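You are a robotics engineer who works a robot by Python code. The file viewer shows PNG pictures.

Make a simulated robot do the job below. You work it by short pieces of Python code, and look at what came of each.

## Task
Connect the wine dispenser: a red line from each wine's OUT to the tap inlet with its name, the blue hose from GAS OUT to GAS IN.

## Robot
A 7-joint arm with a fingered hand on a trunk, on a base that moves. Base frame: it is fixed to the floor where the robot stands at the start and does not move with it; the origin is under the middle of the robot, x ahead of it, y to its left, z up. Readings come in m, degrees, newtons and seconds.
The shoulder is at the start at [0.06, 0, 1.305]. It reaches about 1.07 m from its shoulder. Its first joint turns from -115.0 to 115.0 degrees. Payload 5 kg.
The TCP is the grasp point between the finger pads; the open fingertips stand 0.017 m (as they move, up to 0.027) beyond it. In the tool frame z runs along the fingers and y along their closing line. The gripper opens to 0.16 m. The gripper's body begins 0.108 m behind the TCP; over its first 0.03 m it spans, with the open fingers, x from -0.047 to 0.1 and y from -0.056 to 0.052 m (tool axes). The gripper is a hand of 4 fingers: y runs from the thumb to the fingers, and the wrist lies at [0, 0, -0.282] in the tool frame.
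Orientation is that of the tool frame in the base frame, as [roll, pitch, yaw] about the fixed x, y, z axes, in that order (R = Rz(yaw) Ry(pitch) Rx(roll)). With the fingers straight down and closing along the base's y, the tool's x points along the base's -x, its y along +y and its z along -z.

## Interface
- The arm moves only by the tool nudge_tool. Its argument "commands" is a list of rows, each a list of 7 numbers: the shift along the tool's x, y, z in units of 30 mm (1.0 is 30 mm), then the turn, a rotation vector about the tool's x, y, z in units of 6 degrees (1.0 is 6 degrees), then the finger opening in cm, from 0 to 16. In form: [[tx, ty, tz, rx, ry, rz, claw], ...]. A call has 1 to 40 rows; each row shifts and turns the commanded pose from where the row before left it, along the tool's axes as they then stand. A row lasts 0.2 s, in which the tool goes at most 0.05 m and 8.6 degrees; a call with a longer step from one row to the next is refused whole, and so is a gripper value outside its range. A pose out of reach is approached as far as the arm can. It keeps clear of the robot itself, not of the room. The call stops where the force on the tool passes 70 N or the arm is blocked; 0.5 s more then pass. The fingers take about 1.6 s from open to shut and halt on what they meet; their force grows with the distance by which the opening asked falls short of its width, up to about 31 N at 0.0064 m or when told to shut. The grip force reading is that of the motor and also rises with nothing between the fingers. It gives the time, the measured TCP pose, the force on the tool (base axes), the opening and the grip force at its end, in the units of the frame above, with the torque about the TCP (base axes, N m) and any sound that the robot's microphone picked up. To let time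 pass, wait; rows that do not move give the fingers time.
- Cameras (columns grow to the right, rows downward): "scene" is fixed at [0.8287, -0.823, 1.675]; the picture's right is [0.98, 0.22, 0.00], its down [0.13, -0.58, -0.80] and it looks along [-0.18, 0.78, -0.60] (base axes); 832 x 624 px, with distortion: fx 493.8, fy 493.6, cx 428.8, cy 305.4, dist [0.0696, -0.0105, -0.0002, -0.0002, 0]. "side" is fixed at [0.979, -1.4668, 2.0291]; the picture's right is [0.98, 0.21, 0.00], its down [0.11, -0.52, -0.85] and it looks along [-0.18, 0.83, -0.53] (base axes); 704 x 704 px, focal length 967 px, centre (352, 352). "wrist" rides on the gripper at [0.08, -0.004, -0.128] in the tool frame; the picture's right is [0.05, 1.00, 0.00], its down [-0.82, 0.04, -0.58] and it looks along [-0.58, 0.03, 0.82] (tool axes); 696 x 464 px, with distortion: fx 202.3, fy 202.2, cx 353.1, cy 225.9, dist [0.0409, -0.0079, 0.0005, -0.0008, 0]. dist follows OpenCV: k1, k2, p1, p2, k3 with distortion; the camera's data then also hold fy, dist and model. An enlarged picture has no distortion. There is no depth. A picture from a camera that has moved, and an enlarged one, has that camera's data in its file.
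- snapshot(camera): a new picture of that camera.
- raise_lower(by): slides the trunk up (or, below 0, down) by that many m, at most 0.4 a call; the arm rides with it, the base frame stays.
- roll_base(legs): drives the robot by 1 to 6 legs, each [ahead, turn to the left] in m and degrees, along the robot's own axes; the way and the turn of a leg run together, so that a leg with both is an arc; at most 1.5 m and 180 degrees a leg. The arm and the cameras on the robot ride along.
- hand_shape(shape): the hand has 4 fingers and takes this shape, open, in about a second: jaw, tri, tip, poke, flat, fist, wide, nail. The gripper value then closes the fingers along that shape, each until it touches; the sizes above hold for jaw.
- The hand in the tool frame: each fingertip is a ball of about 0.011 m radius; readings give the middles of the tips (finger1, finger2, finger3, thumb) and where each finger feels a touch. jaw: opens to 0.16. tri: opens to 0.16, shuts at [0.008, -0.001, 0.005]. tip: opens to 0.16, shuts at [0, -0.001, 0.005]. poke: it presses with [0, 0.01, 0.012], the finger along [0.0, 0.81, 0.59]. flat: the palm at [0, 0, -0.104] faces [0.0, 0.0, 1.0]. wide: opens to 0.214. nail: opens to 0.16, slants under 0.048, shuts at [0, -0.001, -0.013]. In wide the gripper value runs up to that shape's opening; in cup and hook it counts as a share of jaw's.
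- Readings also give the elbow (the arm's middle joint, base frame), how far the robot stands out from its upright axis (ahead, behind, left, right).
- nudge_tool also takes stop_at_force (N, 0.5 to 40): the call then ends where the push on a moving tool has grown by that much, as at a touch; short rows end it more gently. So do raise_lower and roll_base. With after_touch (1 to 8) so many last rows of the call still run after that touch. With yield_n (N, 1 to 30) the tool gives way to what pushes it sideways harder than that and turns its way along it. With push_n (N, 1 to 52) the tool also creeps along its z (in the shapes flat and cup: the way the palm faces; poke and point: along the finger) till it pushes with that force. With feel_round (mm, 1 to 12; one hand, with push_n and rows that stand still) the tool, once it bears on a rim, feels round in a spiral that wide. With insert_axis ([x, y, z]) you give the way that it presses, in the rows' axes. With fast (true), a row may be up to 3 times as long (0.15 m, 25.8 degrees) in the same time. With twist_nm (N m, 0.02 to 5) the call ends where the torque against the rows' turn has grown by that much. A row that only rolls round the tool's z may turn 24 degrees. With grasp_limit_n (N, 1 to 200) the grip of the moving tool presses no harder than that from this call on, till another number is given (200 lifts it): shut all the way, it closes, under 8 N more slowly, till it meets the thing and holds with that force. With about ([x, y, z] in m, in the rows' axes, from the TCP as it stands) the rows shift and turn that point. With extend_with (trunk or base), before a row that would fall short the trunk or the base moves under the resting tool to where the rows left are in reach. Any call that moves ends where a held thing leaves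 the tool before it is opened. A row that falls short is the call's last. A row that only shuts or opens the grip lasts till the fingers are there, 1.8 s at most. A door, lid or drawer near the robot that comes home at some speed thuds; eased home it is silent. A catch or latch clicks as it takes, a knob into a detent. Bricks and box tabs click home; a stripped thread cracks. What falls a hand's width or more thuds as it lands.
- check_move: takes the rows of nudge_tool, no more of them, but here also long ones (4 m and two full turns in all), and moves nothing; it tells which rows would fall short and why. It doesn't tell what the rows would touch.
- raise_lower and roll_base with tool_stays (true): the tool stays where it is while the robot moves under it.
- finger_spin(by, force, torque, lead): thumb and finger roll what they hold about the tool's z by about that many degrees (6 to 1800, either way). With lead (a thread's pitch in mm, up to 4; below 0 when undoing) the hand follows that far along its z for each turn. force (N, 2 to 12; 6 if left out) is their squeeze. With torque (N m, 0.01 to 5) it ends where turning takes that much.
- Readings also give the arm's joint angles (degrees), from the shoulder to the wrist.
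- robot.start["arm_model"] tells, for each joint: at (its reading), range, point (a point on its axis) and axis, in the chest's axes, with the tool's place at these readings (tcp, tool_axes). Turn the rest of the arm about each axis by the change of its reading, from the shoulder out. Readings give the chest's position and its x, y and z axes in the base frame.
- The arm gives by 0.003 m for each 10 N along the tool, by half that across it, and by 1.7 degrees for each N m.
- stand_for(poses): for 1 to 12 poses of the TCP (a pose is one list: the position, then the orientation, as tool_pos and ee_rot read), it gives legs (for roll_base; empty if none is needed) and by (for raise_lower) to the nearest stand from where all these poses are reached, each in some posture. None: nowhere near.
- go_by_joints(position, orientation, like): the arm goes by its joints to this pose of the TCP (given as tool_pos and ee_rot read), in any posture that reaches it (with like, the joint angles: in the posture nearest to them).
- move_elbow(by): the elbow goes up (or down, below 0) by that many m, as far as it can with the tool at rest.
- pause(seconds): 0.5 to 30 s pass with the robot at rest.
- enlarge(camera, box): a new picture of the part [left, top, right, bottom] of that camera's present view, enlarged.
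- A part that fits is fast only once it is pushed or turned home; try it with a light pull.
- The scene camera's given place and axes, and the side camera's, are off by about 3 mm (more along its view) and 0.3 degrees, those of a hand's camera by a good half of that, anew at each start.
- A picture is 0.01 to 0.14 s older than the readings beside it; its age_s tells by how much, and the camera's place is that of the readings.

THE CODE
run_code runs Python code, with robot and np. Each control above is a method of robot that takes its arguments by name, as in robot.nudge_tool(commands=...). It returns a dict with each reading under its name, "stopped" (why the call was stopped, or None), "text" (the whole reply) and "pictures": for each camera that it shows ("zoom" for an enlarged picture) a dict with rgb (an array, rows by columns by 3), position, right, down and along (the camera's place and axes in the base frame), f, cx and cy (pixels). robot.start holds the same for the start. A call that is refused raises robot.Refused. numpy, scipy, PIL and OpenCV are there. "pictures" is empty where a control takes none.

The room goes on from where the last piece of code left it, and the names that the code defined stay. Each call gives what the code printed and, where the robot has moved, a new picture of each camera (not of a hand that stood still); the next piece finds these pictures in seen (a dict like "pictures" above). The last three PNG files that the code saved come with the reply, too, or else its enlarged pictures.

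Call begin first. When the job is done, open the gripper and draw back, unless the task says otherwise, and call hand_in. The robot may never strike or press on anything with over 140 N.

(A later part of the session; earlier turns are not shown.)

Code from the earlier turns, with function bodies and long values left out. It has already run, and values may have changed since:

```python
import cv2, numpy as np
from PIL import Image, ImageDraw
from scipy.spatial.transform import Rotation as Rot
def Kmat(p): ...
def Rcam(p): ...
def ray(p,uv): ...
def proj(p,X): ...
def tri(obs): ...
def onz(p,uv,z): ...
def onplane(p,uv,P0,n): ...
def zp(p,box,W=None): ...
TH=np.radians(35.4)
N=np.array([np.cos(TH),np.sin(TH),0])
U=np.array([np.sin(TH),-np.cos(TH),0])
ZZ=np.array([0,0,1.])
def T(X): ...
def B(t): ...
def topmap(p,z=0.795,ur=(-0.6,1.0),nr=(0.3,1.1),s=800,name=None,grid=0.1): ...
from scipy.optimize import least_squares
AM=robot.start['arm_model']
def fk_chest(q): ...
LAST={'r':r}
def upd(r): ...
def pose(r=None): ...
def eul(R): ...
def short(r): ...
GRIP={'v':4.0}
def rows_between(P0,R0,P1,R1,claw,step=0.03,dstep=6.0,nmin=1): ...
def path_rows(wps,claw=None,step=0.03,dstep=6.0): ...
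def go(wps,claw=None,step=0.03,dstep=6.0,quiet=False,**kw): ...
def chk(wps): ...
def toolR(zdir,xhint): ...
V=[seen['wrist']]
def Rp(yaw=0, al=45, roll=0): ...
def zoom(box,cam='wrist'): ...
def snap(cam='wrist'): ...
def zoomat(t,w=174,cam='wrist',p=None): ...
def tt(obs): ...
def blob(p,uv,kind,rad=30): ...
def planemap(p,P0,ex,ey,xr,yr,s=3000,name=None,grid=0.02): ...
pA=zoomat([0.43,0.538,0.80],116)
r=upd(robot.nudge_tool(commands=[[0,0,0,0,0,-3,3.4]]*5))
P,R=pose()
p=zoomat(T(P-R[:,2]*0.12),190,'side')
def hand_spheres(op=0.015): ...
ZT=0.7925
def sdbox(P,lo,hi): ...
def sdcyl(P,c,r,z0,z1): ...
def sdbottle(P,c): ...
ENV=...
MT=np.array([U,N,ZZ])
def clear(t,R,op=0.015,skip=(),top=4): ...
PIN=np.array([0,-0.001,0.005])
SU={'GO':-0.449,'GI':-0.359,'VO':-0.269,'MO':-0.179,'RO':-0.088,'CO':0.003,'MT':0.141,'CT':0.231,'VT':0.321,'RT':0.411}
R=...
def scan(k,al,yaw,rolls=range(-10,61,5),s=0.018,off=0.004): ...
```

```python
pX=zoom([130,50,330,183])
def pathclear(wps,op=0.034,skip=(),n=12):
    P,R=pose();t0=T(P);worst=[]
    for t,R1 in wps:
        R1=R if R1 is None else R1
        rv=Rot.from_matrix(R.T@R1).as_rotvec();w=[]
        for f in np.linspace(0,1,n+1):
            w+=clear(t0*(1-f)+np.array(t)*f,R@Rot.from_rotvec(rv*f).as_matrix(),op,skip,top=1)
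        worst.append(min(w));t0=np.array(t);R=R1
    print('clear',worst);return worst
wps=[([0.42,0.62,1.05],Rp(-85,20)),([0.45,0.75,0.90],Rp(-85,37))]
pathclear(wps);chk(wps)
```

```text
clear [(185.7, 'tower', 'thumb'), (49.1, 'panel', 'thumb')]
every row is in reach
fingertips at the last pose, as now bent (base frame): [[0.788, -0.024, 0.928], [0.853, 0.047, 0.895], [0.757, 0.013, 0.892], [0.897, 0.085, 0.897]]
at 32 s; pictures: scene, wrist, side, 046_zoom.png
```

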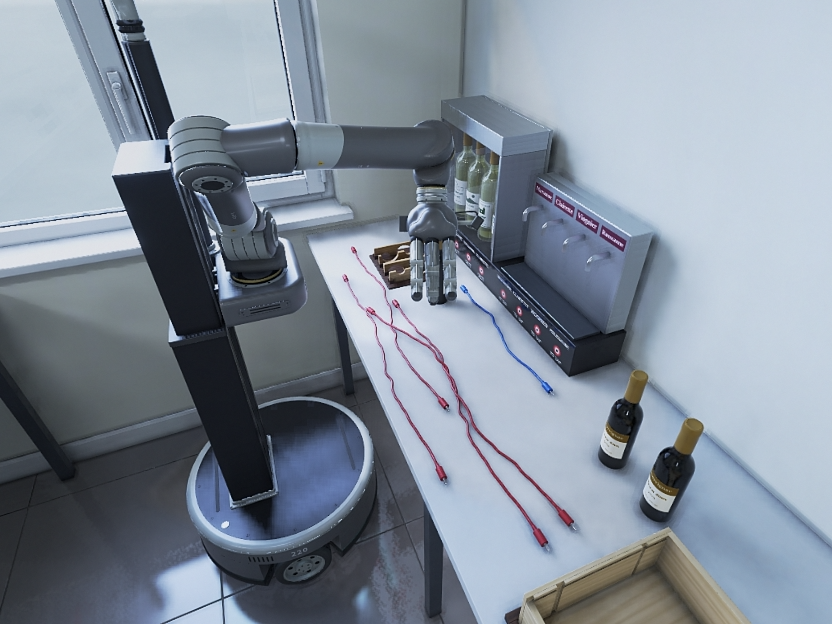

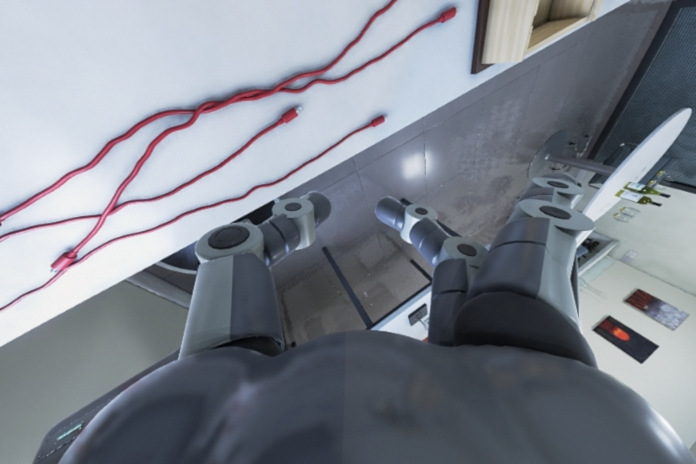

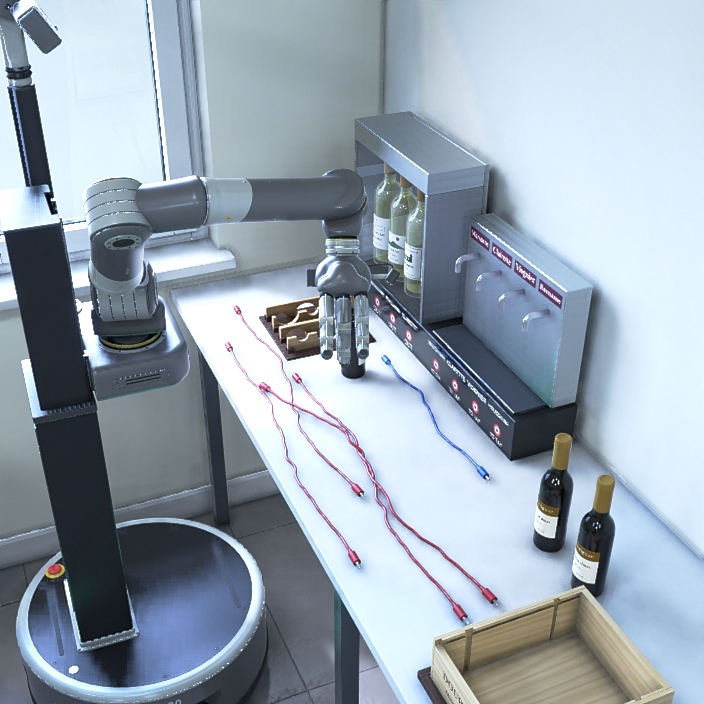

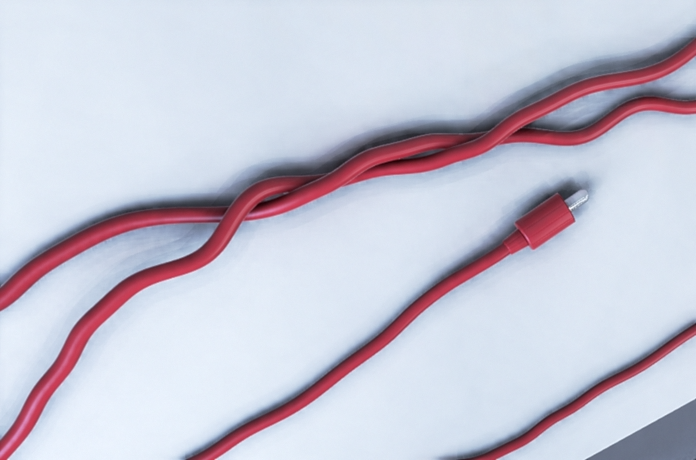

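```python
r=go(wps);print(r['elbow'])
pb=zoomat([0.475,0.79,0.80],116)
Image.fromarray(pb['rgb']).save('z.png')
planemap(pb,B([0,0,0.7995]),U,N,(0.42,0.53),(0.75,0.83),8000,'m.png',0.01)
```

```text
t 36.5 stop: None | T [0.4506 0.7487 0.8998] z [ 0.5957  0.0483 -0.8018] x [0.7995 0.0601 0.5976] | F [-0.8 -0.2  0.4] open 0.0342 gf 0.1 q [71.0, 72.2, 75.5, 92.8, -140.2, 102.0, 165.9]
[0.4926, -0.0806, 1.2166]
at 36 s; pictures: scene, wrist, side, z.png, m.png
```

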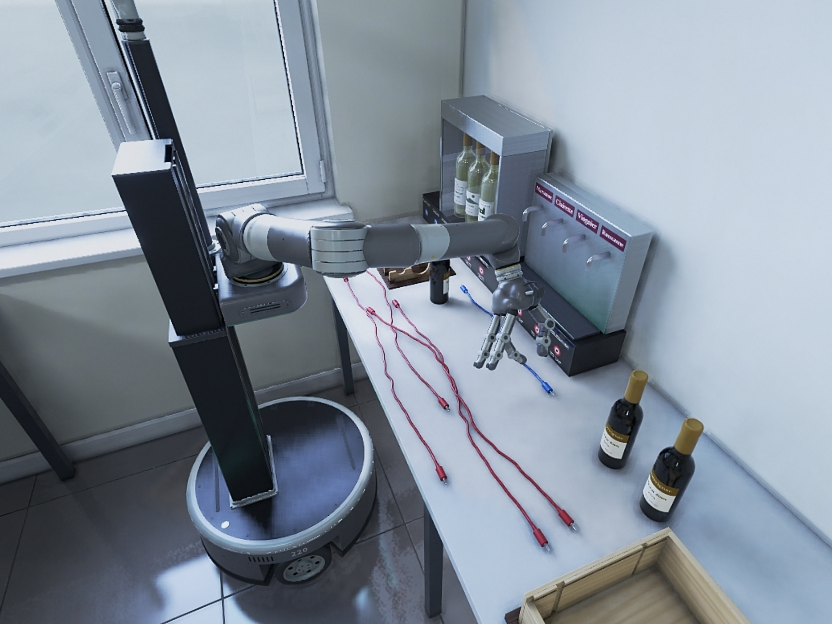

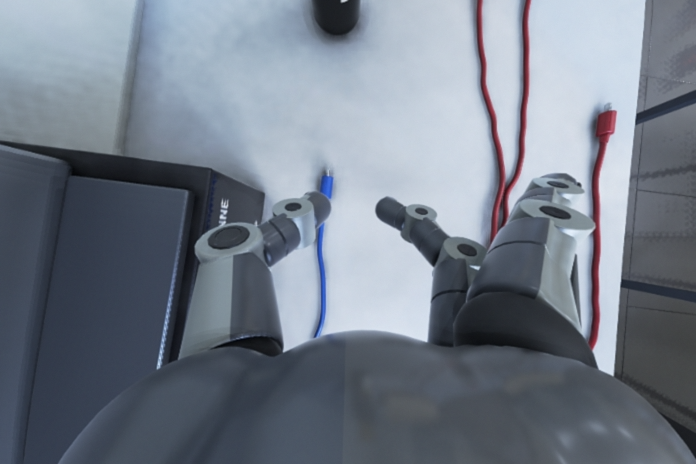

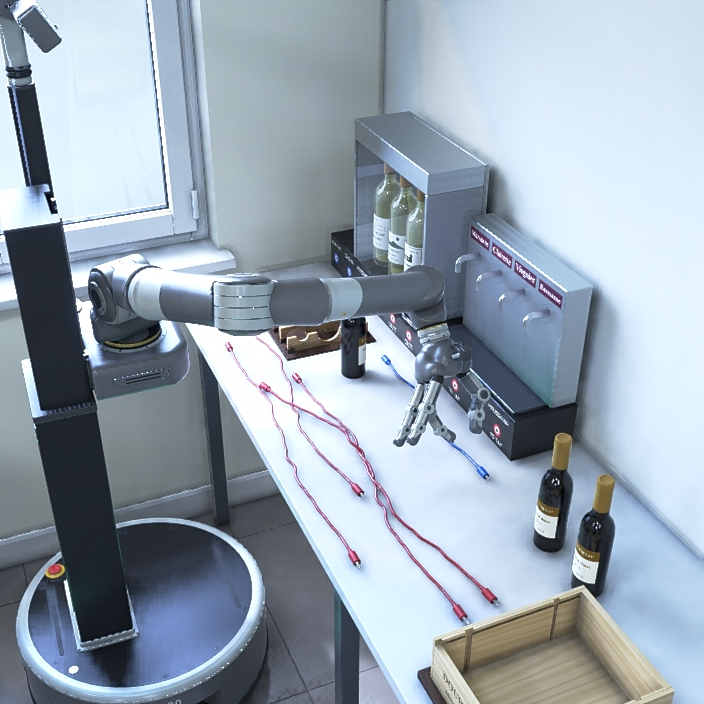

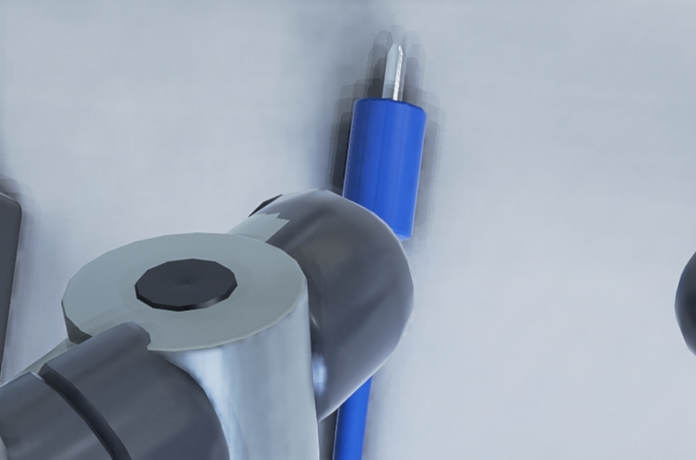

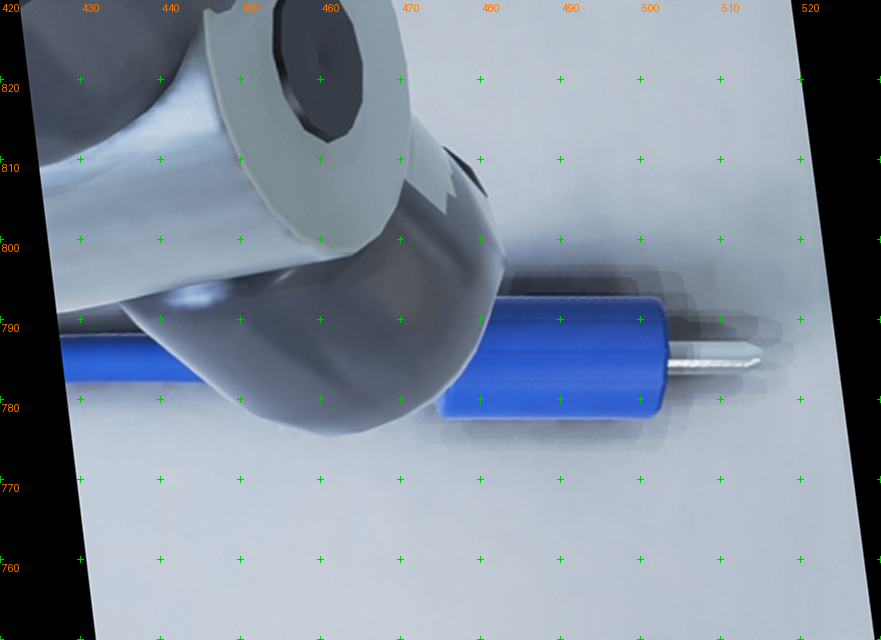

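```python
RNG=np.array(AM['range'])
def chest(r=None):
    r=r or LAST['r'];return np.array(r['chest position']),np.array(r['chest axes']).T
def fk(q,ch=None):
    cp,cR=ch or chest();p,R,pts=fk_chest(q);return cR@p+cp,cR@R,pts@cR.T+cp
print(fk(r['joint angles'])[0],r['tool_pos'])
def ik(t,R,q0,ch=None,q3=0.0,w=0.002):
    P=B(t)
    def f(q):
        p,Rr,_=fk(q,ch)
        return np.r_[(p-P)*10,Rot.from_matrix(Rr@R.T).as_rotvec(),w*(q[2]-q3)]
    s=least_squares(f,q0,x_scale=50)
    q=(s.x+180)%360-180
    return q,np.linalg.norm(s.fun[:6])
def mkch(u,n,z,h=0):
    a=TH+np.radians(h);return B([u,n,z]),Rot.from_rotvec([0,0,a]).as_matrix()
tests={'pickR.78':([0.78,0.6,0.805],Rp(-90,37)),'pickR.45':([0.45,0.6,0.805],Rp(-90,37)),'pickL0':([0.0,0.5,0.805],Rp(90,37)),'pickL.2':([0.2,0.52,0.805],Rp(90,37)),
'highL':([0.15,0.7,1.08],Rp(30,37)),'VO':([-.269,.84,.84],Rp(-3,37,20)),'MO':([-.179,.84,.84],Rp(-3,37,12)),'CO':([0,.84,.84],Rp(-3,37,22)),'MT':([.14,.84,.84],Rp(-3,37,10)),'RT':([.41,.84,.84],Rp(-3,37,10)),'GO':([-.449,.84,.84],Rp(-3,37,0))}
for ch_ in ((0.0,0.15,1.1),(0,0.05,0.95),(0,0.15,0.85)):
    print(ch_)
    for k,(t,R) in tests.items():
        qa,ea=ik(t,R,[0,30,0,100,-30,60,60],mkch(*ch_));qb,eb=ik(t,R,[0,30,0,100,30,-60,0],mkch(*ch_))
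        print('  %-9s'%k,qa.round(0),round(ea,3),qb.round(0),round(eb,3))
```

```text
[0.8708 0.0667 0.9016] [0.8713, 0.0664, 0.8998]
(0.0, 0.15, 1.1)
  pickR.78  [ 57.  68.   0.  55. -48.  36. 143.] 0.0 [ 57.  68.   0.  55. 150. -36. -19.] 0.0
  pickR.45  [ 36.  40.   0. 115. 100. -34.  55.] 0.0 [ 36.  40.   0. 115. 100. -34.  55.] 0.0
  pickL0    [ 30.  31.   0. 140.  37.  49. -91.] 0.0 [ 30.  31.   0. 140.  37.  49. -91.] 0.0
  pickL.2   [ 50.  40.   0. 115.   8.  68. -90.] 0.0 [ 50.  40.   0. 115.   8.  68. -90.] 0.0
  highL     [ 34.   4.   0. 119.  30.  58. -18.] 0.0 [ 34.   4.   0. 119.  30.  58. -18.] 0.0
  VO        [-37.  47.   0.  95. -80.  47. 166.] 0.0 [-37.  47.   0.  95. 124. -47.  11.] 0.0
  MO        [ -27.   40.    0.  108.  -92.   31. -175.] 0.0 [-27.  40.   0. 108. 103. -31.  21.] 0.0
  CO        [-11.  37.   0. 117.  81. -32.  25.] 0.0 [-11.  37.   0. 117.  81. -32.  25.] 0.0
  MT        [ 11.  35.   0. 117.  18. -13.  66.] 0.0 [ 11.  35.   0. 117.  18. -13.  66.] 0.0
  RT        [  38.   46.    0.   94. -101.  -16.  165.] 0.0 [ 38.  46.   0.  94.  72.  16. -23.] 0.0
  GO        [-45.  53.   0.  79. -65.  38. 171.] 0.0 [-45.  53.   0.  79. 135. -38.  11.] 0.0
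(0, 0.05, 0.95)
  pickR.78  [ 51.  78.   0.  12. -45.  72. 115.] 0.01 [ 51.  78.   0.  12. 175. -72. -25.] 0.01
  pickR.45  [ 30.  32.   0.  98. -64.  49. 175.] 0.0 [ 30.  32.   0.  98. 141. -49.  21.] 0.0
  pickL0    [ 23.  16.   0. 125.  18.  73. -69.] 0.0 [ 23.  16.   0. 125.  18.  73. -69.] 0.0
  pickL.2   [ 42.  31.   0. 101.   0.  91. -82.] 0.0 [ 42.  31.   0. 101.   0.  91. -82.] 0.0
  highL     [28. 10.  0. 88. 13. 76.  0.] 0.0 [28. 10.  0. 88. 13. 76.  0.] 0.0
  VO        [-32.  45.   0.  73. -64.  58. 131.] 0.0 [-32.  45.   0.  73. 147. -58. -18.] 0.0
  MO        [-23.  36.   0.  87. -56.  41. 134.] 0.0 [-23.  36.   0.  87. 145. -41. -25.] 0.0
  CO        [ -9.  32.   0.  96. -67.  35. 132.] 0.0 [ -9.  32.   0.  96. 131. -35. -30.] 0.0
  MT        [  9.  31.   0.  96. -20.  19.  89.] 0.0 [  9.  31.   0.  96. 170. -19. -82.] 0.0
  RT        [33. 44.  0. 72. 13. 33. 32.] 0.0 [33. 44.  0. 72. 13. 33. 32.] 0.0
  GO        [-39.  54.   0.  53. -48.  57. 134.] 0.0 [-39.  54.   0.  53. 162. -57. -16.] 0.0
(0, 0.15, 0.85)
  pickR.78  [ 57.  52.   0.  47. -41.  59. 117.] 0.0 [ 57.  52.   0.  47. 171. -59. -31.] 0.0
  pickR.45  [ 36.  14.   0. 110. -59.  50. 163.] 0.0 [ 36.  14.   0. 110. 147. -50.   9.] 0.0
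  pickL0    [ 30.  -6.   0. 133.   6.  90. -72.] 0.0 [ 30.  -6.   0. 133.   6.  90. -72.] 0.0
  pickL.2   [ 50.  14.   0. 109. -10. 105. -91.] 0.0 [ 50.  14.   0. 109. -10. 105. -91.] 0.0
  highL     [34. -2.  0. 88.  6. 94. -5.] 0.0 [34. -2.  0. 88.  6. 94. -5.] 0.0
  VO        [-37.  27.   0.  87. -64.  65. 130.] 0.0 [-37.  27.   0.  87. 151. -65. -15.] 0.0
  MO        [-27.  17.   0. 100. -55.  48. 131.] 0.0 [-27.  17.   0. 100. 150. -48. -24.] 0.0
  CO        [-11.  12.   0. 110. -61.  40. 123.] 0.0 [-11.  12.   0. 110. 140. -40. -36.] 0.0
  MT        [ 11.  11.   0. 109. -14.  26.  78.] 0.0 [ 11.  11.   0. 109. 179. -26. -89.] 0.0
  RT        [38. 27.  0. 86. 15. 39. 25.] 0.0 [38. 27.  0. 86. 15. 39. 25.] 0.0
  GO        [-45.  36.   0.  70. -51.  61. 138.] 0.0 [-45.  36.   0.  70. 162. -61.  -9.] 0.0
at 36 s; pictures: none, as the robot has not moved
```

```python
def info(r):
    print('   elbow',T(r['elbow']),'chest',T(r['chest position']),'head',r['robot x, y, heading'])
r=go([([0.47,0.68,1.0],Rp(-75,25))]);info(r)
r=upd(robot.move_elbow(by=0.3));short(r);info(r)
r=upd(robot.raise_lower(by=-0.17,tool_stays=True));short(r);info(r)
```

```text
t 37.9 stop: None | T [0.4712 0.6798 1.002 ] z [ 0.4119  0.1137 -0.9041] x [0.8725 0.237  0.4274] | F [0.  0.4 0.1] open 0.0342 gf 0.1 q [87.6, 65.5, 89.1, 95.7, -121.4, 99.6, 141.9]
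   elbow [0.358  0.2529 1.2646] chest [0.0043 0.1494 1.1025] head [0.1229, 0.0833, 33.6]
t 40.4 stop: None | T [0.4716 0.6799 1.0018] z [ 0.4135  0.1141 -0.9033] x [0.8717 0.2368 0.4289] | F [0.2 0.5 0. ] open 0.0342 gf 0.1 q [58.0, 29.0, 27.8, 95.8, -55.8, 51.8, 141.1]
    out of reach, approached as far as the arm can: row 1
   elbow [0.1858 0.3331 1.4246] chest [0.0043 0.1487 1.1051] head [0.1229, 0.0833, 33.6]
t 43.4 stop: None | T [0.4718 0.6798 1.0025] z [ 0.4137  0.1134 -0.9033] x [0.8721 0.2353 0.4289] | F [ 0.1 -0.8 -0.2] open 0.0342 gf 0.2 q [59.3, 22.0, 30.8, 80.4, -51.7, 74.6, 119.9]
   elbow [0.1523 0.31   1.2845] chest [0.0039 0.1482 0.9365] head [0.1229, 0.0833, 33.6]
at 43 s; pictures: scene, wrist, side
```

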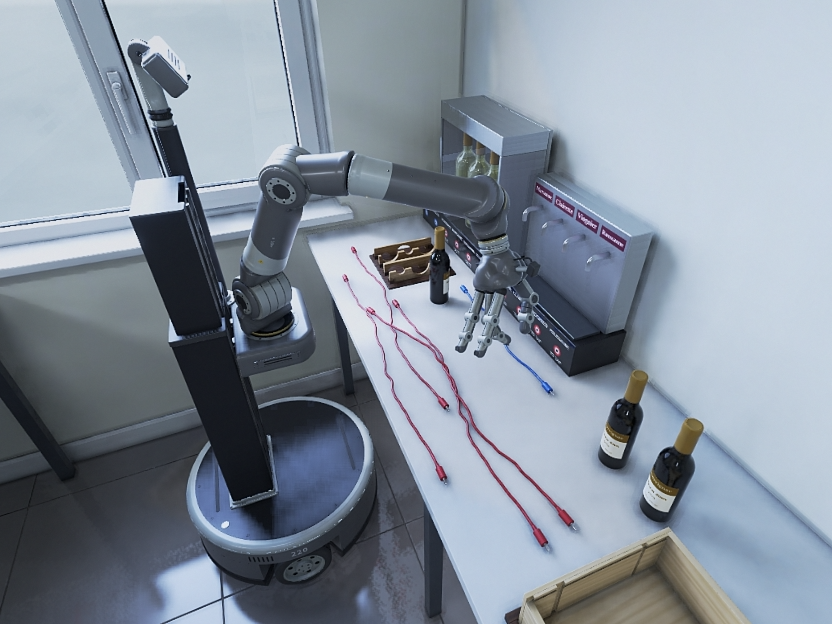

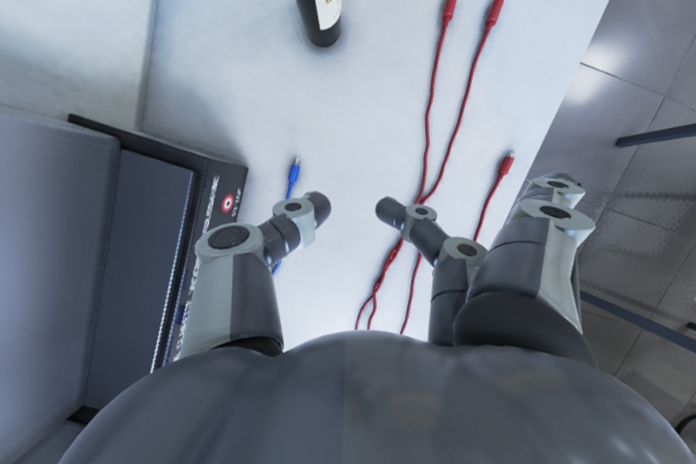

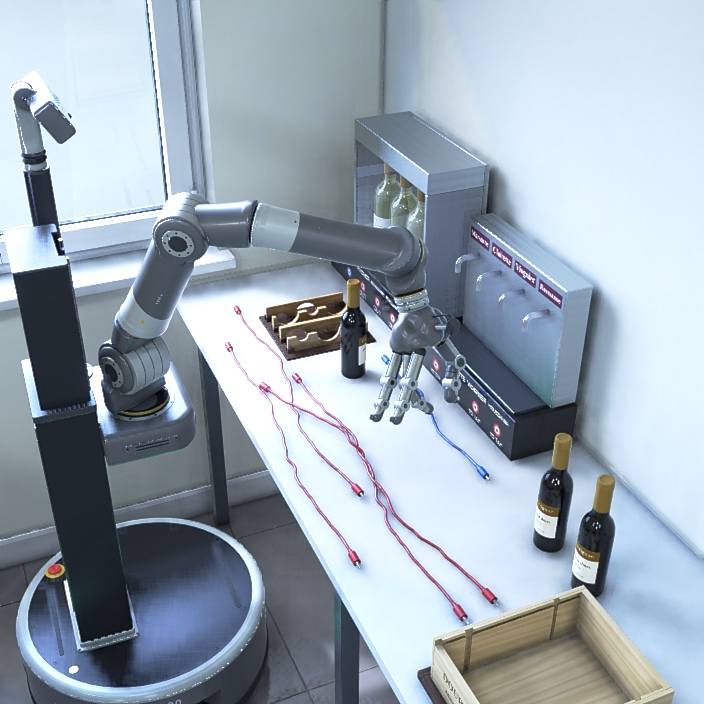

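```python
def tips(r=None):
    r=r or LAST['r'];P,R=pose(r);return np.array([T(P+R@np.array(f)) for f in r['fingertips']])
def mv(d,claw=None,step=0.004,R=None,**kw):
    P,R0=pose();return go([(T(P)+np.array(d),R)],claw,step=step,**kw)
R0=Rp(-90,37,1.0)
wps=[([0.54,0.755,0.90],R0),([0.545,0.76,0.825],R0)]
pathclear(wps)
r=go(wps,claw=3.0);info(r);print(tips())
r=mv([0,0,-0.025],step=0.002,stop_at_force=2.5);print(tips());print(r['text'])
r=upd(robot.pause(seconds=0.6));short(r);print(tips())
```

```text
clear [(56.0, 'panel', 'thumb'), (16.4, 'table', 'f3')]
t 45.4 stop: None | T [0.5446 0.7609 0.8248] z [ 0.6034 -0.0139 -0.7973] x [0.7975 0.0139 0.6032] | F [-0.3 -0.5  0.3] open 0.0296 gf 0.1 q [41.8, 45.0, 16.7, 71.9, -72.3, 65.2, 157.3]
   elbow [0.2069 0.4329 1.182 ] chest [0.0042 0.1475 0.935 ] head [0.1229, 0.0833, 33.6]
[[0.5599 0.6374 0.8571]
 [0.5477 0.7356 0.8207]
 [0.5119 0.635  0.8205]
 [0.5476 0.7891 0.8212]]
t 46.9 stop: stopped in row 5: the force on the tool changed by as much as was asked; the commanded pose now lies on the row's line, as far along as the tool got | T [0.5439 0.7608 0.8201] z [ 0.602  -0.0104 -0.7985] x [0.7985 0.0139 0.6018] | F [-0.2  1.3  1.3] open 0.0299 gf 0.1 q [42.7, 45.3, 18.1, 72.3, -73.7, 65.2, 158.2]
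    touch: [-, -, -, [-0.0082, -0.0308, 0.0195]] | stopped in row 5: the force on the tool changed by as much as was asked; the commanded pose now lies on the row's line, as far along as the tool got
[[0.5594 0.6373 0.852 ]
 [0.547  0.7355 0.8159]
 [0.5113 0.6348 0.8155]
 [0.5456 0.7874 0.8168]]
time_s: 46.9
tool_pos: [0.9352, -0.0026, 0.8201]
ee_rot: [178.8, -37.0, -53.6]
ft_force: [0.9, 0.9, 1.3]
wrist_torque: [0.02, 0.01, -0.02]
opening: 0.0299
gripper_force: 0.1
shape: tip
fingertips: [[0.0299, 0.1241, -0.0148], [-0.0004, 0.0252, 0.0055], [-0.0305, 0.1257, -0.0146], [-0.0002, -0.0266, 0.0034]]
touch: [-, -, -, [-0.0082, -0.0308, 0.0195]]
joint angles: [42.7, 45.3, 18.1, 72.3, -73.7, 65.2, 158.2]
elbow: [0.4729, 0.0812, 1.1793]
joints allow a turn about the tool's z of: [10.0, -330.0]
trunk travel left (down, up): [-0.544, 0.446]
robot x, y, heading: [0.1229, 0.0833, 33.6]
stands out: [0.709, 0.302, 0.345, 0.559]
chest position: [0.1229, 0.0819, 0.9348]
chest axes: [[0.8315, 0.5555, 0.0], [-0.5555, 0.8315, 0.0001], [0.0001, 0.0, 1.0]]
stopped in row 5: the force on the tool changed by as much as was asked; the commanded pose now lies on the row's line, as far along as the tool got
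t 47.5 stop: None | T [0.5439 0.7607 0.8201] z [ 0.602  -0.0104 -0.7985] x [0.7985 0.0139 0.6018] | F [ 1.  -0.7  0.7] open 0.0304 gf 0.2 q [42.7, 45.3, 18.1, 72.3, -73.7, 65.2, 158.2]
    mean force: [-0.12, -0.02, 0.82] | touch: [-, -, -, [-0.0077, -0.0314, 0.0191]]
[[0.5595 0.6372 0.852 ]
 [0.547  0.7354 0.8159]
 [0.5114 0.6347 0.8155]
 [0.546  0.7885 0.8168]]
at 47 s; pictures: scene, wrist, side
```

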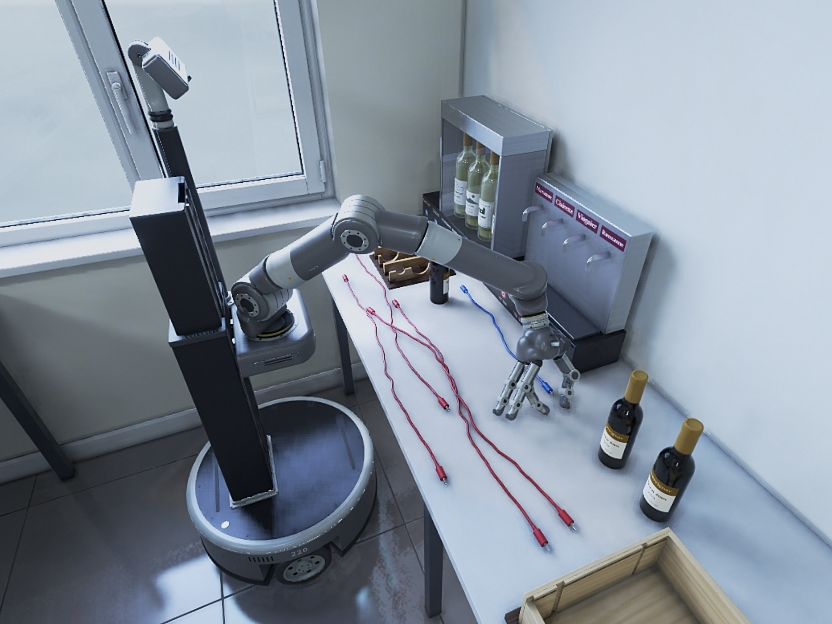

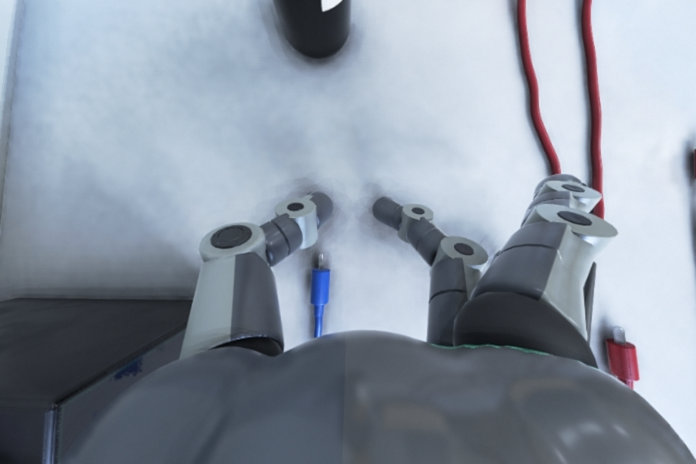

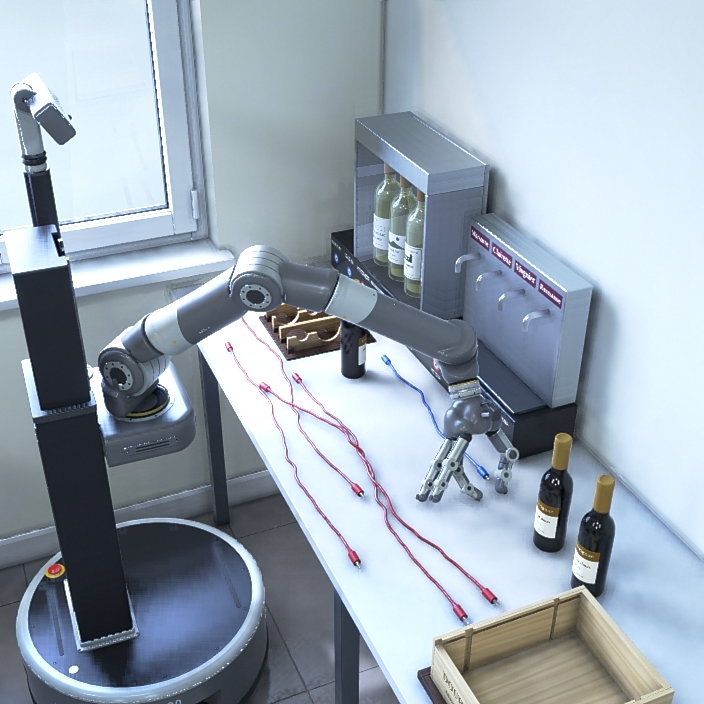

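```python
ZT=0.799
r=go([([0.55,0.74,0.87],None),([0.55,0.62,0.95],Rp(-112,35))]);info(r)
def prof(name,cam='side',w=118):
    P,R=pose()
    p=zoomat(T(P-R[:,2]*0.02),w,cam)
    return planemap(p,P,-R[:,1],-R[:,2],(-0.08,0.08),(-0.03,0.07),5000,name,0.01)
def grip(v,n=1,**kw):
    GRIP['v']=v
    r=upd(robot.nudge_tool(commands=[[0,0,0,0,0,0,v]]*n,**kw));short(r);return r
r=grip(1.5,2);print(r['fingertips']);prof('p1.png')
r=upd(robot.hand_shape(shape='nail'))
r=grip(3.0,2);print(r['fingertips']);prof('p2.png')
r=grip(1.5,2);print(r['fingertips']);prof('p3.png')
```

```text
t 49.3 stop: None | T [0.5511 0.6217 0.9518] z [ 0.5301 -0.219  -0.8191] x [ 0.759  -0.3082  0.5736] | F [ 0.2 -0.5  0.5] open 0.0308 gf 0.0 q [47.2, 30.8, 13.7, 75.2, -67.6, 83.3, 154.2]
   elbow [0.172  0.3691 1.2476] chest [0.0044 0.1476 0.935 ] head [0.1229, 0.0833, 33.6]
t 50.6 stop: None | T [0.5512 0.6221 0.9518] z [ 0.5298 -0.2197 -0.8191] x [ 0.7595 -0.3069  0.5736] | F [0.7 0.4 0.5] open 0.015 gf 0.0 q [47.1, 30.9, 13.6, 75.0, -67.8, 83.5, 154.1]
    mean force: [-0.05, -0.14, -0.13]
[[0.0294, 0.1239, -0.0147], [-0.0004, 0.0172, 0.0055], [-0.0298, 0.1226, -0.0132], [-0.0007, -0.0204, 0.0033]]
t 54.6 stop: None | T [0.5512 0.6221 0.9518] z [ 0.5298 -0.2197 -0.8191] x [ 0.7595 -0.3069  0.5736] | F [0.7 0.5 0.1] open 0.03 gf 0.2 q [47.1, 30.9, 13.6, 75.0, -67.8, 83.5, 154.1]
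    mean force: [0.0, -0.04, 0.08]
[[0.0295, 0.12, -0.0109], [0.0004, 0.0249, -0.0122], [-0.0296, 0.1219, -0.0121], [-0.0006, -0.0283, -0.0143]]
t 56.1 stop: None | T [0.5513 0.6221 0.9518] z [ 0.5298 -0.2197 -0.8191] x [ 0.7595 -0.3069  0.5736] | F [0.5 0.3 0.5] open 0.0144 gf 0.1 q [47.1, 30.9, 13.6, 75.0, -67.8, 83.5, 154.1]
    mean force: [0.03, 0.1, 0.05]
[[0.0299, 0.1256, -0.0148], [0.0, 0.0166, -0.0118], [-0.0301, 0.1235, -0.0151], [0.0004, -0.0205, -0.0141]]
at 56 s; pictures: scene, wrist, side, p1.png, p2.png, p3.png
```

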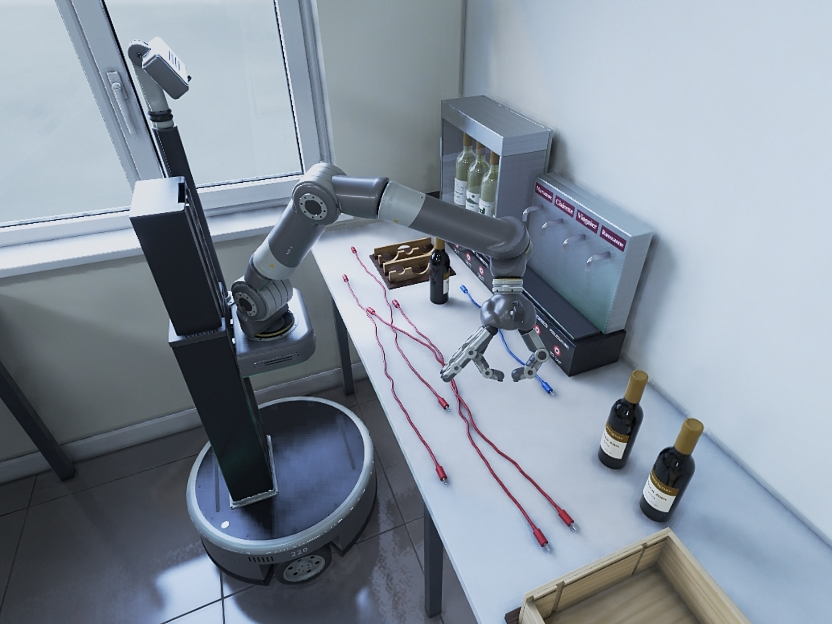

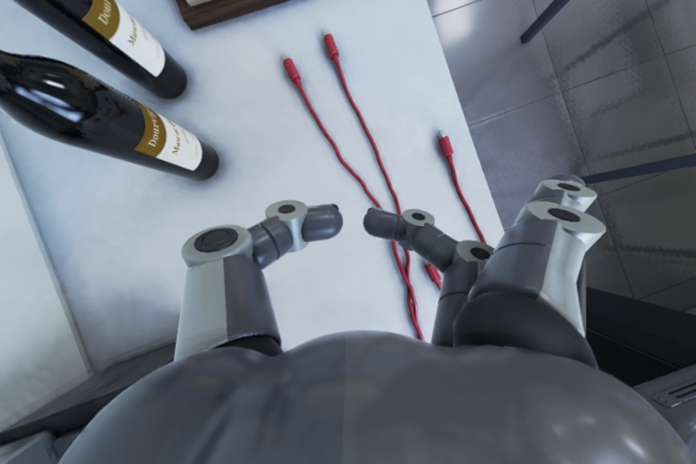

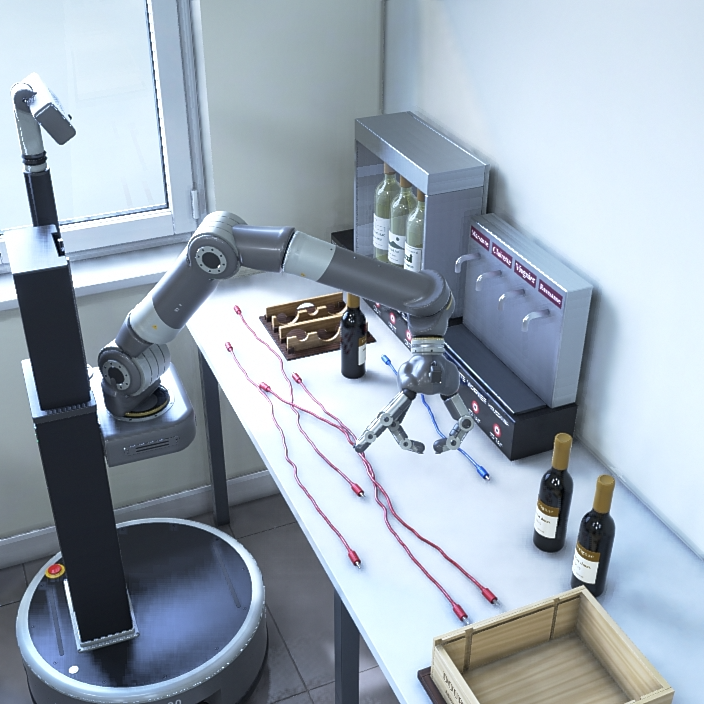

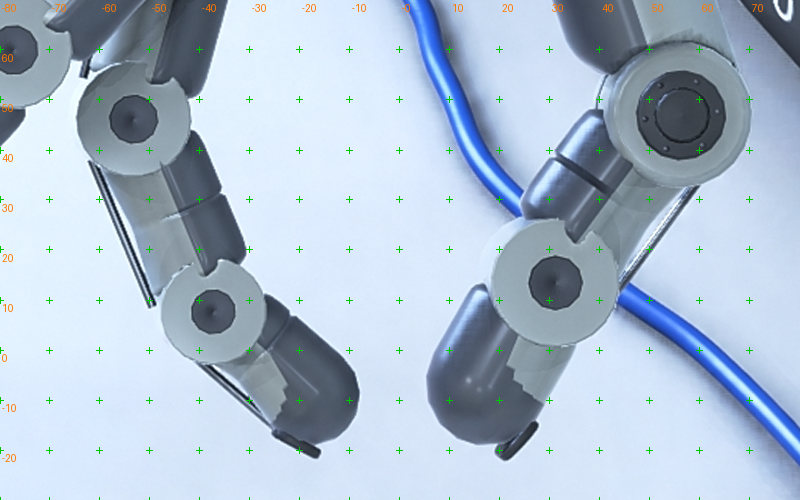

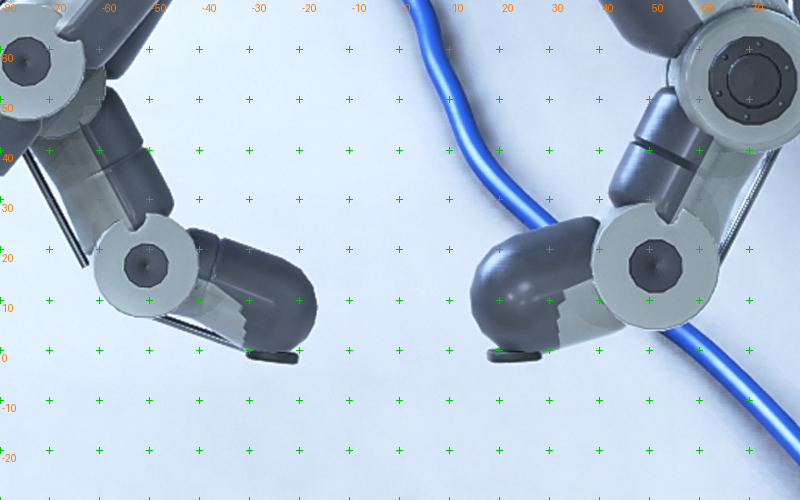

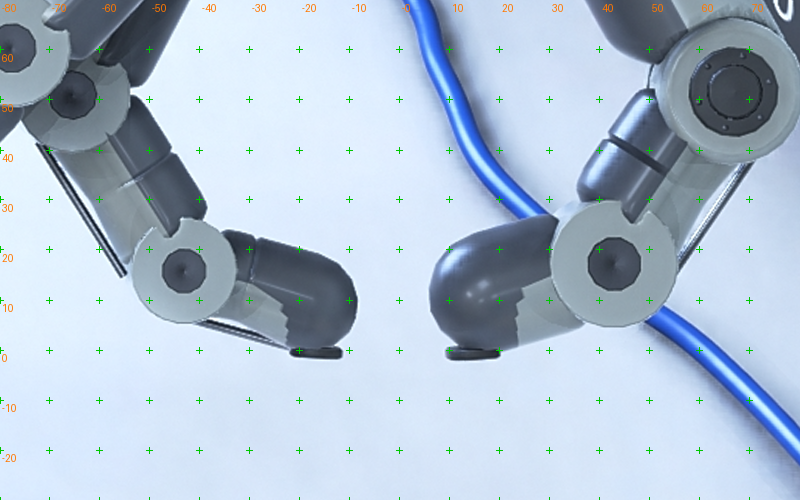

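```python
r=upd(robot.hand_shape(shape='tip'));r=grip(3.6)
ZP=ZT+0.0075
def pinch_to(t,R): return np.array(t)-T(R@PIN)
R0=Rp(-90,37,0.8)
wps=[([0.50,0.74,0.90],R0),(pinch_to([0.484,0.779,0.838],R0),R0)]
pathclear(wps,0.036)
r=go(wps);info(r);print(tips())
def look(t,w=116,z=None,half=(0.05,0.035),name='m.png'):
    z=ZP if z is None else z
    p=zoomat([t[0],t[1],z],w)
    planemap(p,B([0,0,z]),U,N,(t[0]-half[0],t[0]+half[0]),(t[1]-half[1],t[1]+half[1]),8000,name,0.01)
    return p
pb=look([0.49,0.785],140)
```

```text
t 60.1 stop: None | T [0.5512 0.6221 0.9518] z [ 0.5298 -0.2197 -0.8191] x [ 0.7595 -0.3069  0.5736] | F [ 0.1 -0.4 -0.1] open 0.0362 gf 0.0 q [47.1, 30.9, 13.6, 75.0, -67.8, 83.5, 154.1]
    mean force: [0.15, 0.16, -0.08]
clear [(53.2, 'panel', 'thumb'), (-0.2, 'panel', 'thumb')]
t 62.2 stop: None | T [0.4766 0.7778 0.8389] z [ 0.6019 -0.0122 -0.7985] x [0.7986 0.007  0.6018] | F [ 0.1 -0.3 -0.2] open 0.0365 gf 0.2 q [37.8, 41.2, 18.4, 76.9, -74.2, 69.0, 162.2]
   elbow [0.1755 0.4372 1.2036] chest [0.0043 0.1475 0.9353] head [0.1229, 0.0832, 33.6]
[[0.4933 0.6576 0.8678]
 [0.4804 0.7499 0.8341]
 [0.4447 0.6567 0.8319]
 [0.4792 0.8091 0.8353]]
at 62 s; pictures: scene, wrist, side, m.png
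```

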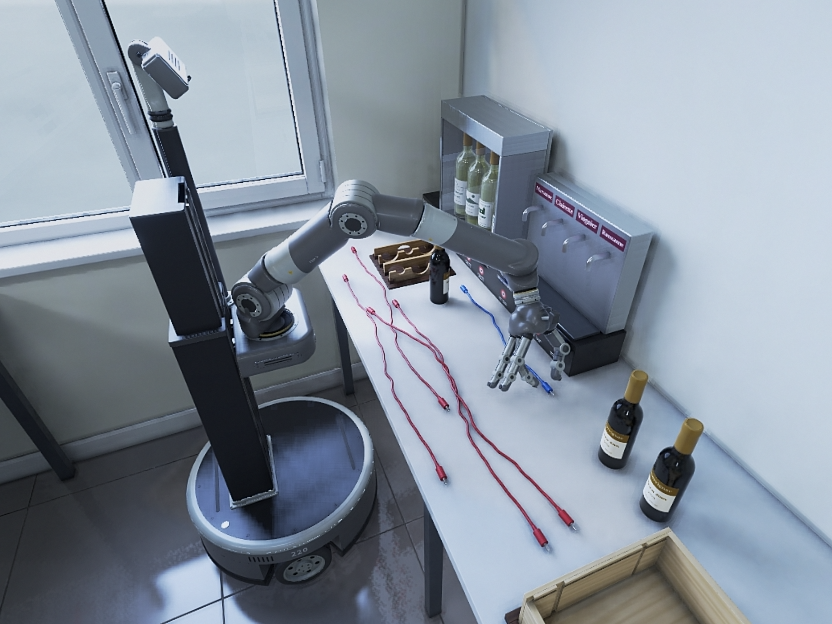

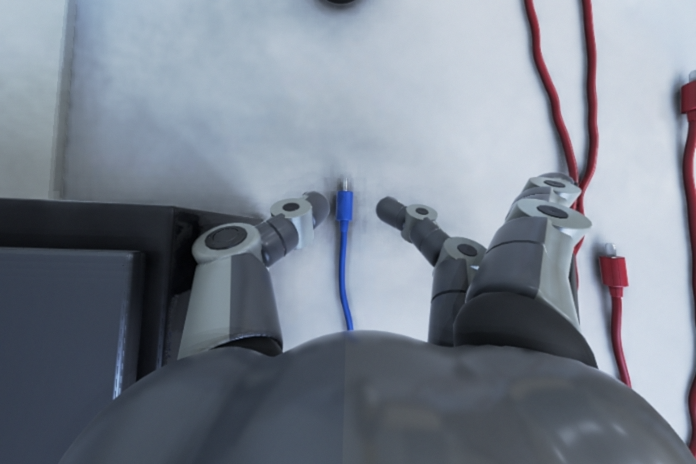

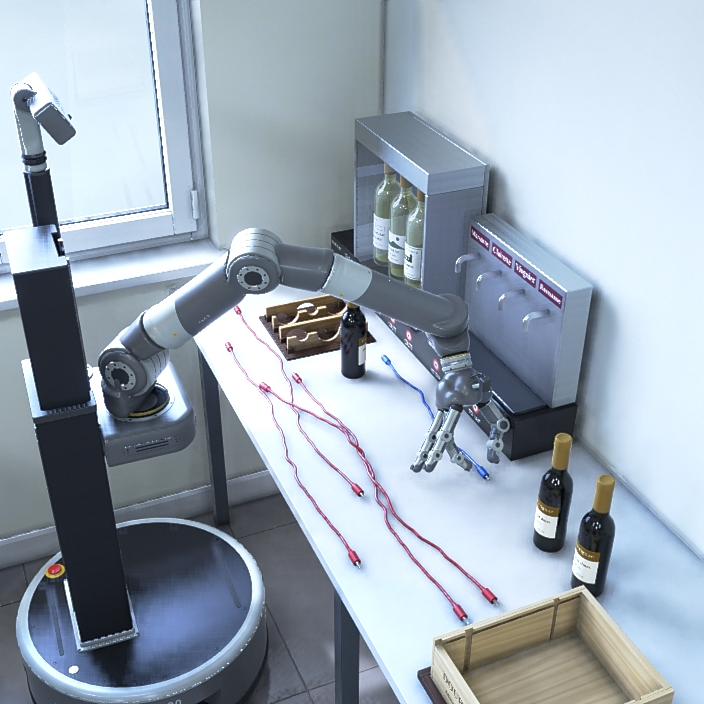

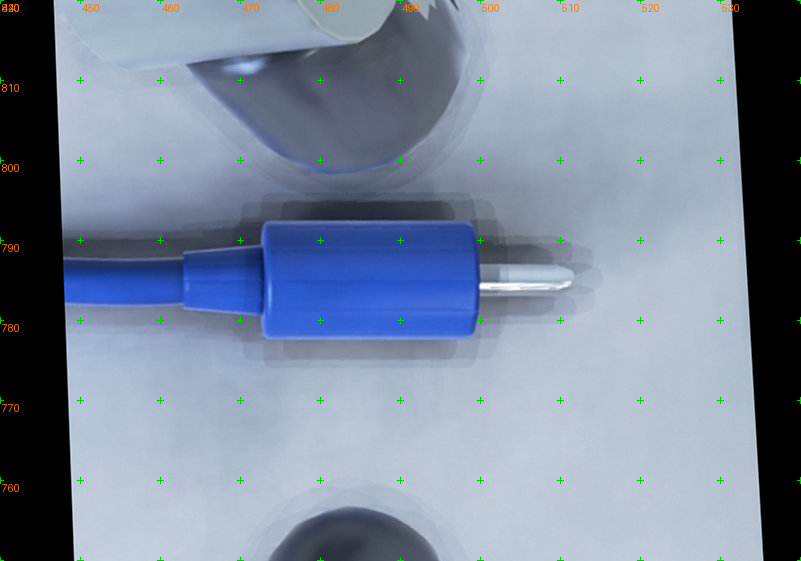

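```python
def settle(t,R=None,tol=0.0006,it=3,**kw):
    for i in range(it):
        P,R0=pose();R_=R0 if R is None else R
        e=np.linalg.norm(T(P)-np.array(t));a=np.degrees(Rot.from_matrix(R0.T@R_).magnitude())
        if e<tol and a<0.3: break
        r=go([(t,R_)],quiet=True,**kw)
        if r['stopped']: break
    short(LAST['r']);return LAST['r']
R0=Rp(-90,37,1.0)
r=settle(pinch_to([0.483,0.7795,0.824],R0),R0)
r=mv([0,0,-0.014],step=0.001,stop_at_force=4);print(tips())
r=upd(robot.pause(seconds=0.5));short(r);print(tips())
r=grip(0,3,grasp_limit_n=8);print(tips());print(r['fingertips'])
zoomat([0.485,0.78,0.81],116);zoomat([0.485,0.78,0.815],70,'side')
```

```text
t 64.1 stop: None | T [0.4797 0.7788 0.8284] z [ 0.5992 -0.015  -0.8005] x [0.8006 0.0126 0.599 ] | F [-0.6 -0.3 -0.1] open 0.036 gf 0.1 q [37.6, 42.2, 18.0, 76.6, -74.3, 68.4, 162.5]
    touch: [-, -, -, [-0.0003, -0.0784, -0.0529]]
t 67.4 stop: stopped in row 14: the force on the tool changed by as much as was asked; the commanded pose now lies on the row's line, as far along as the tool got | T [0.481  0.7782 0.82  ] z [ 0.6019 -0.0101 -0.7985] x [0.7986 0.0098 0.6018] | F [0.  0.4 1.5] open 0.034 gf 0.0 q [37.5, 42.5, 17.6, 77.4, -74.5, 67.1, 164.1]
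    touch: [-, -, -, [-0.0086, -0.0336, 0.0186]] | stopped in row 14: the force on the tool changed by as much as was asked; the commanded pose now lies on the row's line, as far along as the tool got
[[0.4982 0.658  0.8489]
 [0.485  0.7504 0.8152]
 [0.4496 0.657  0.813 ]
 [0.4842 0.8088 0.8155]]
t 67.9 stop: None | T [0.4814 0.7782 0.8202] z [ 0.6006 -0.015  -0.7994] x [0.7996 0.0126 0.6004] | F [-0.5  0.3  2.7] open 0.0344 gf 0.1 q [37.5, 42.6, 17.6, 77.0, -74.3, 67.4, 163.4]
    mean force: [-0.21, 0.65, 2.09] | touch: [-, -, -, [-0.008, -0.0346, 0.0189]]
[[0.4985 0.6582 0.8497]
 [0.4853 0.7503 0.8155]
 [0.4499 0.6569 0.8139]
 [0.4846 0.8087 0.8155]]
t 70.0 stop: None | T [0.4808 0.7785 0.8203] z [ 0.5978 -0.014  -0.8015] x [0.8017 0.014  0.5976] | F [0.2 1.2 3. ] open 0.004 gf 5.5 q [37.4, 42.6, 17.6, 77.0, -74.3, 67.6, 163.4]
    mean force: [0.68, 0.61, 2.87] | touch: [-, [-0.0019, 0.0054, 0.0099], -, [-0.004, -0.0099, 0.0112]]
[[0.501  0.6629 0.8457]
 [0.485  0.7668 0.8155]
 [0.4532 0.6624 0.8103]
 [0.4843 0.7958 0.816 ]]
[[0.0297, 0.1161, -0.0067], [0.0003, 0.0116, 0.0065], [-0.0297, 0.1158, -0.0069], [0.0004, -0.0174, 0.0053]]
at 70 s; pictures: scene, wrist, side, 086_zoom.png, 088_zoom.png
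```

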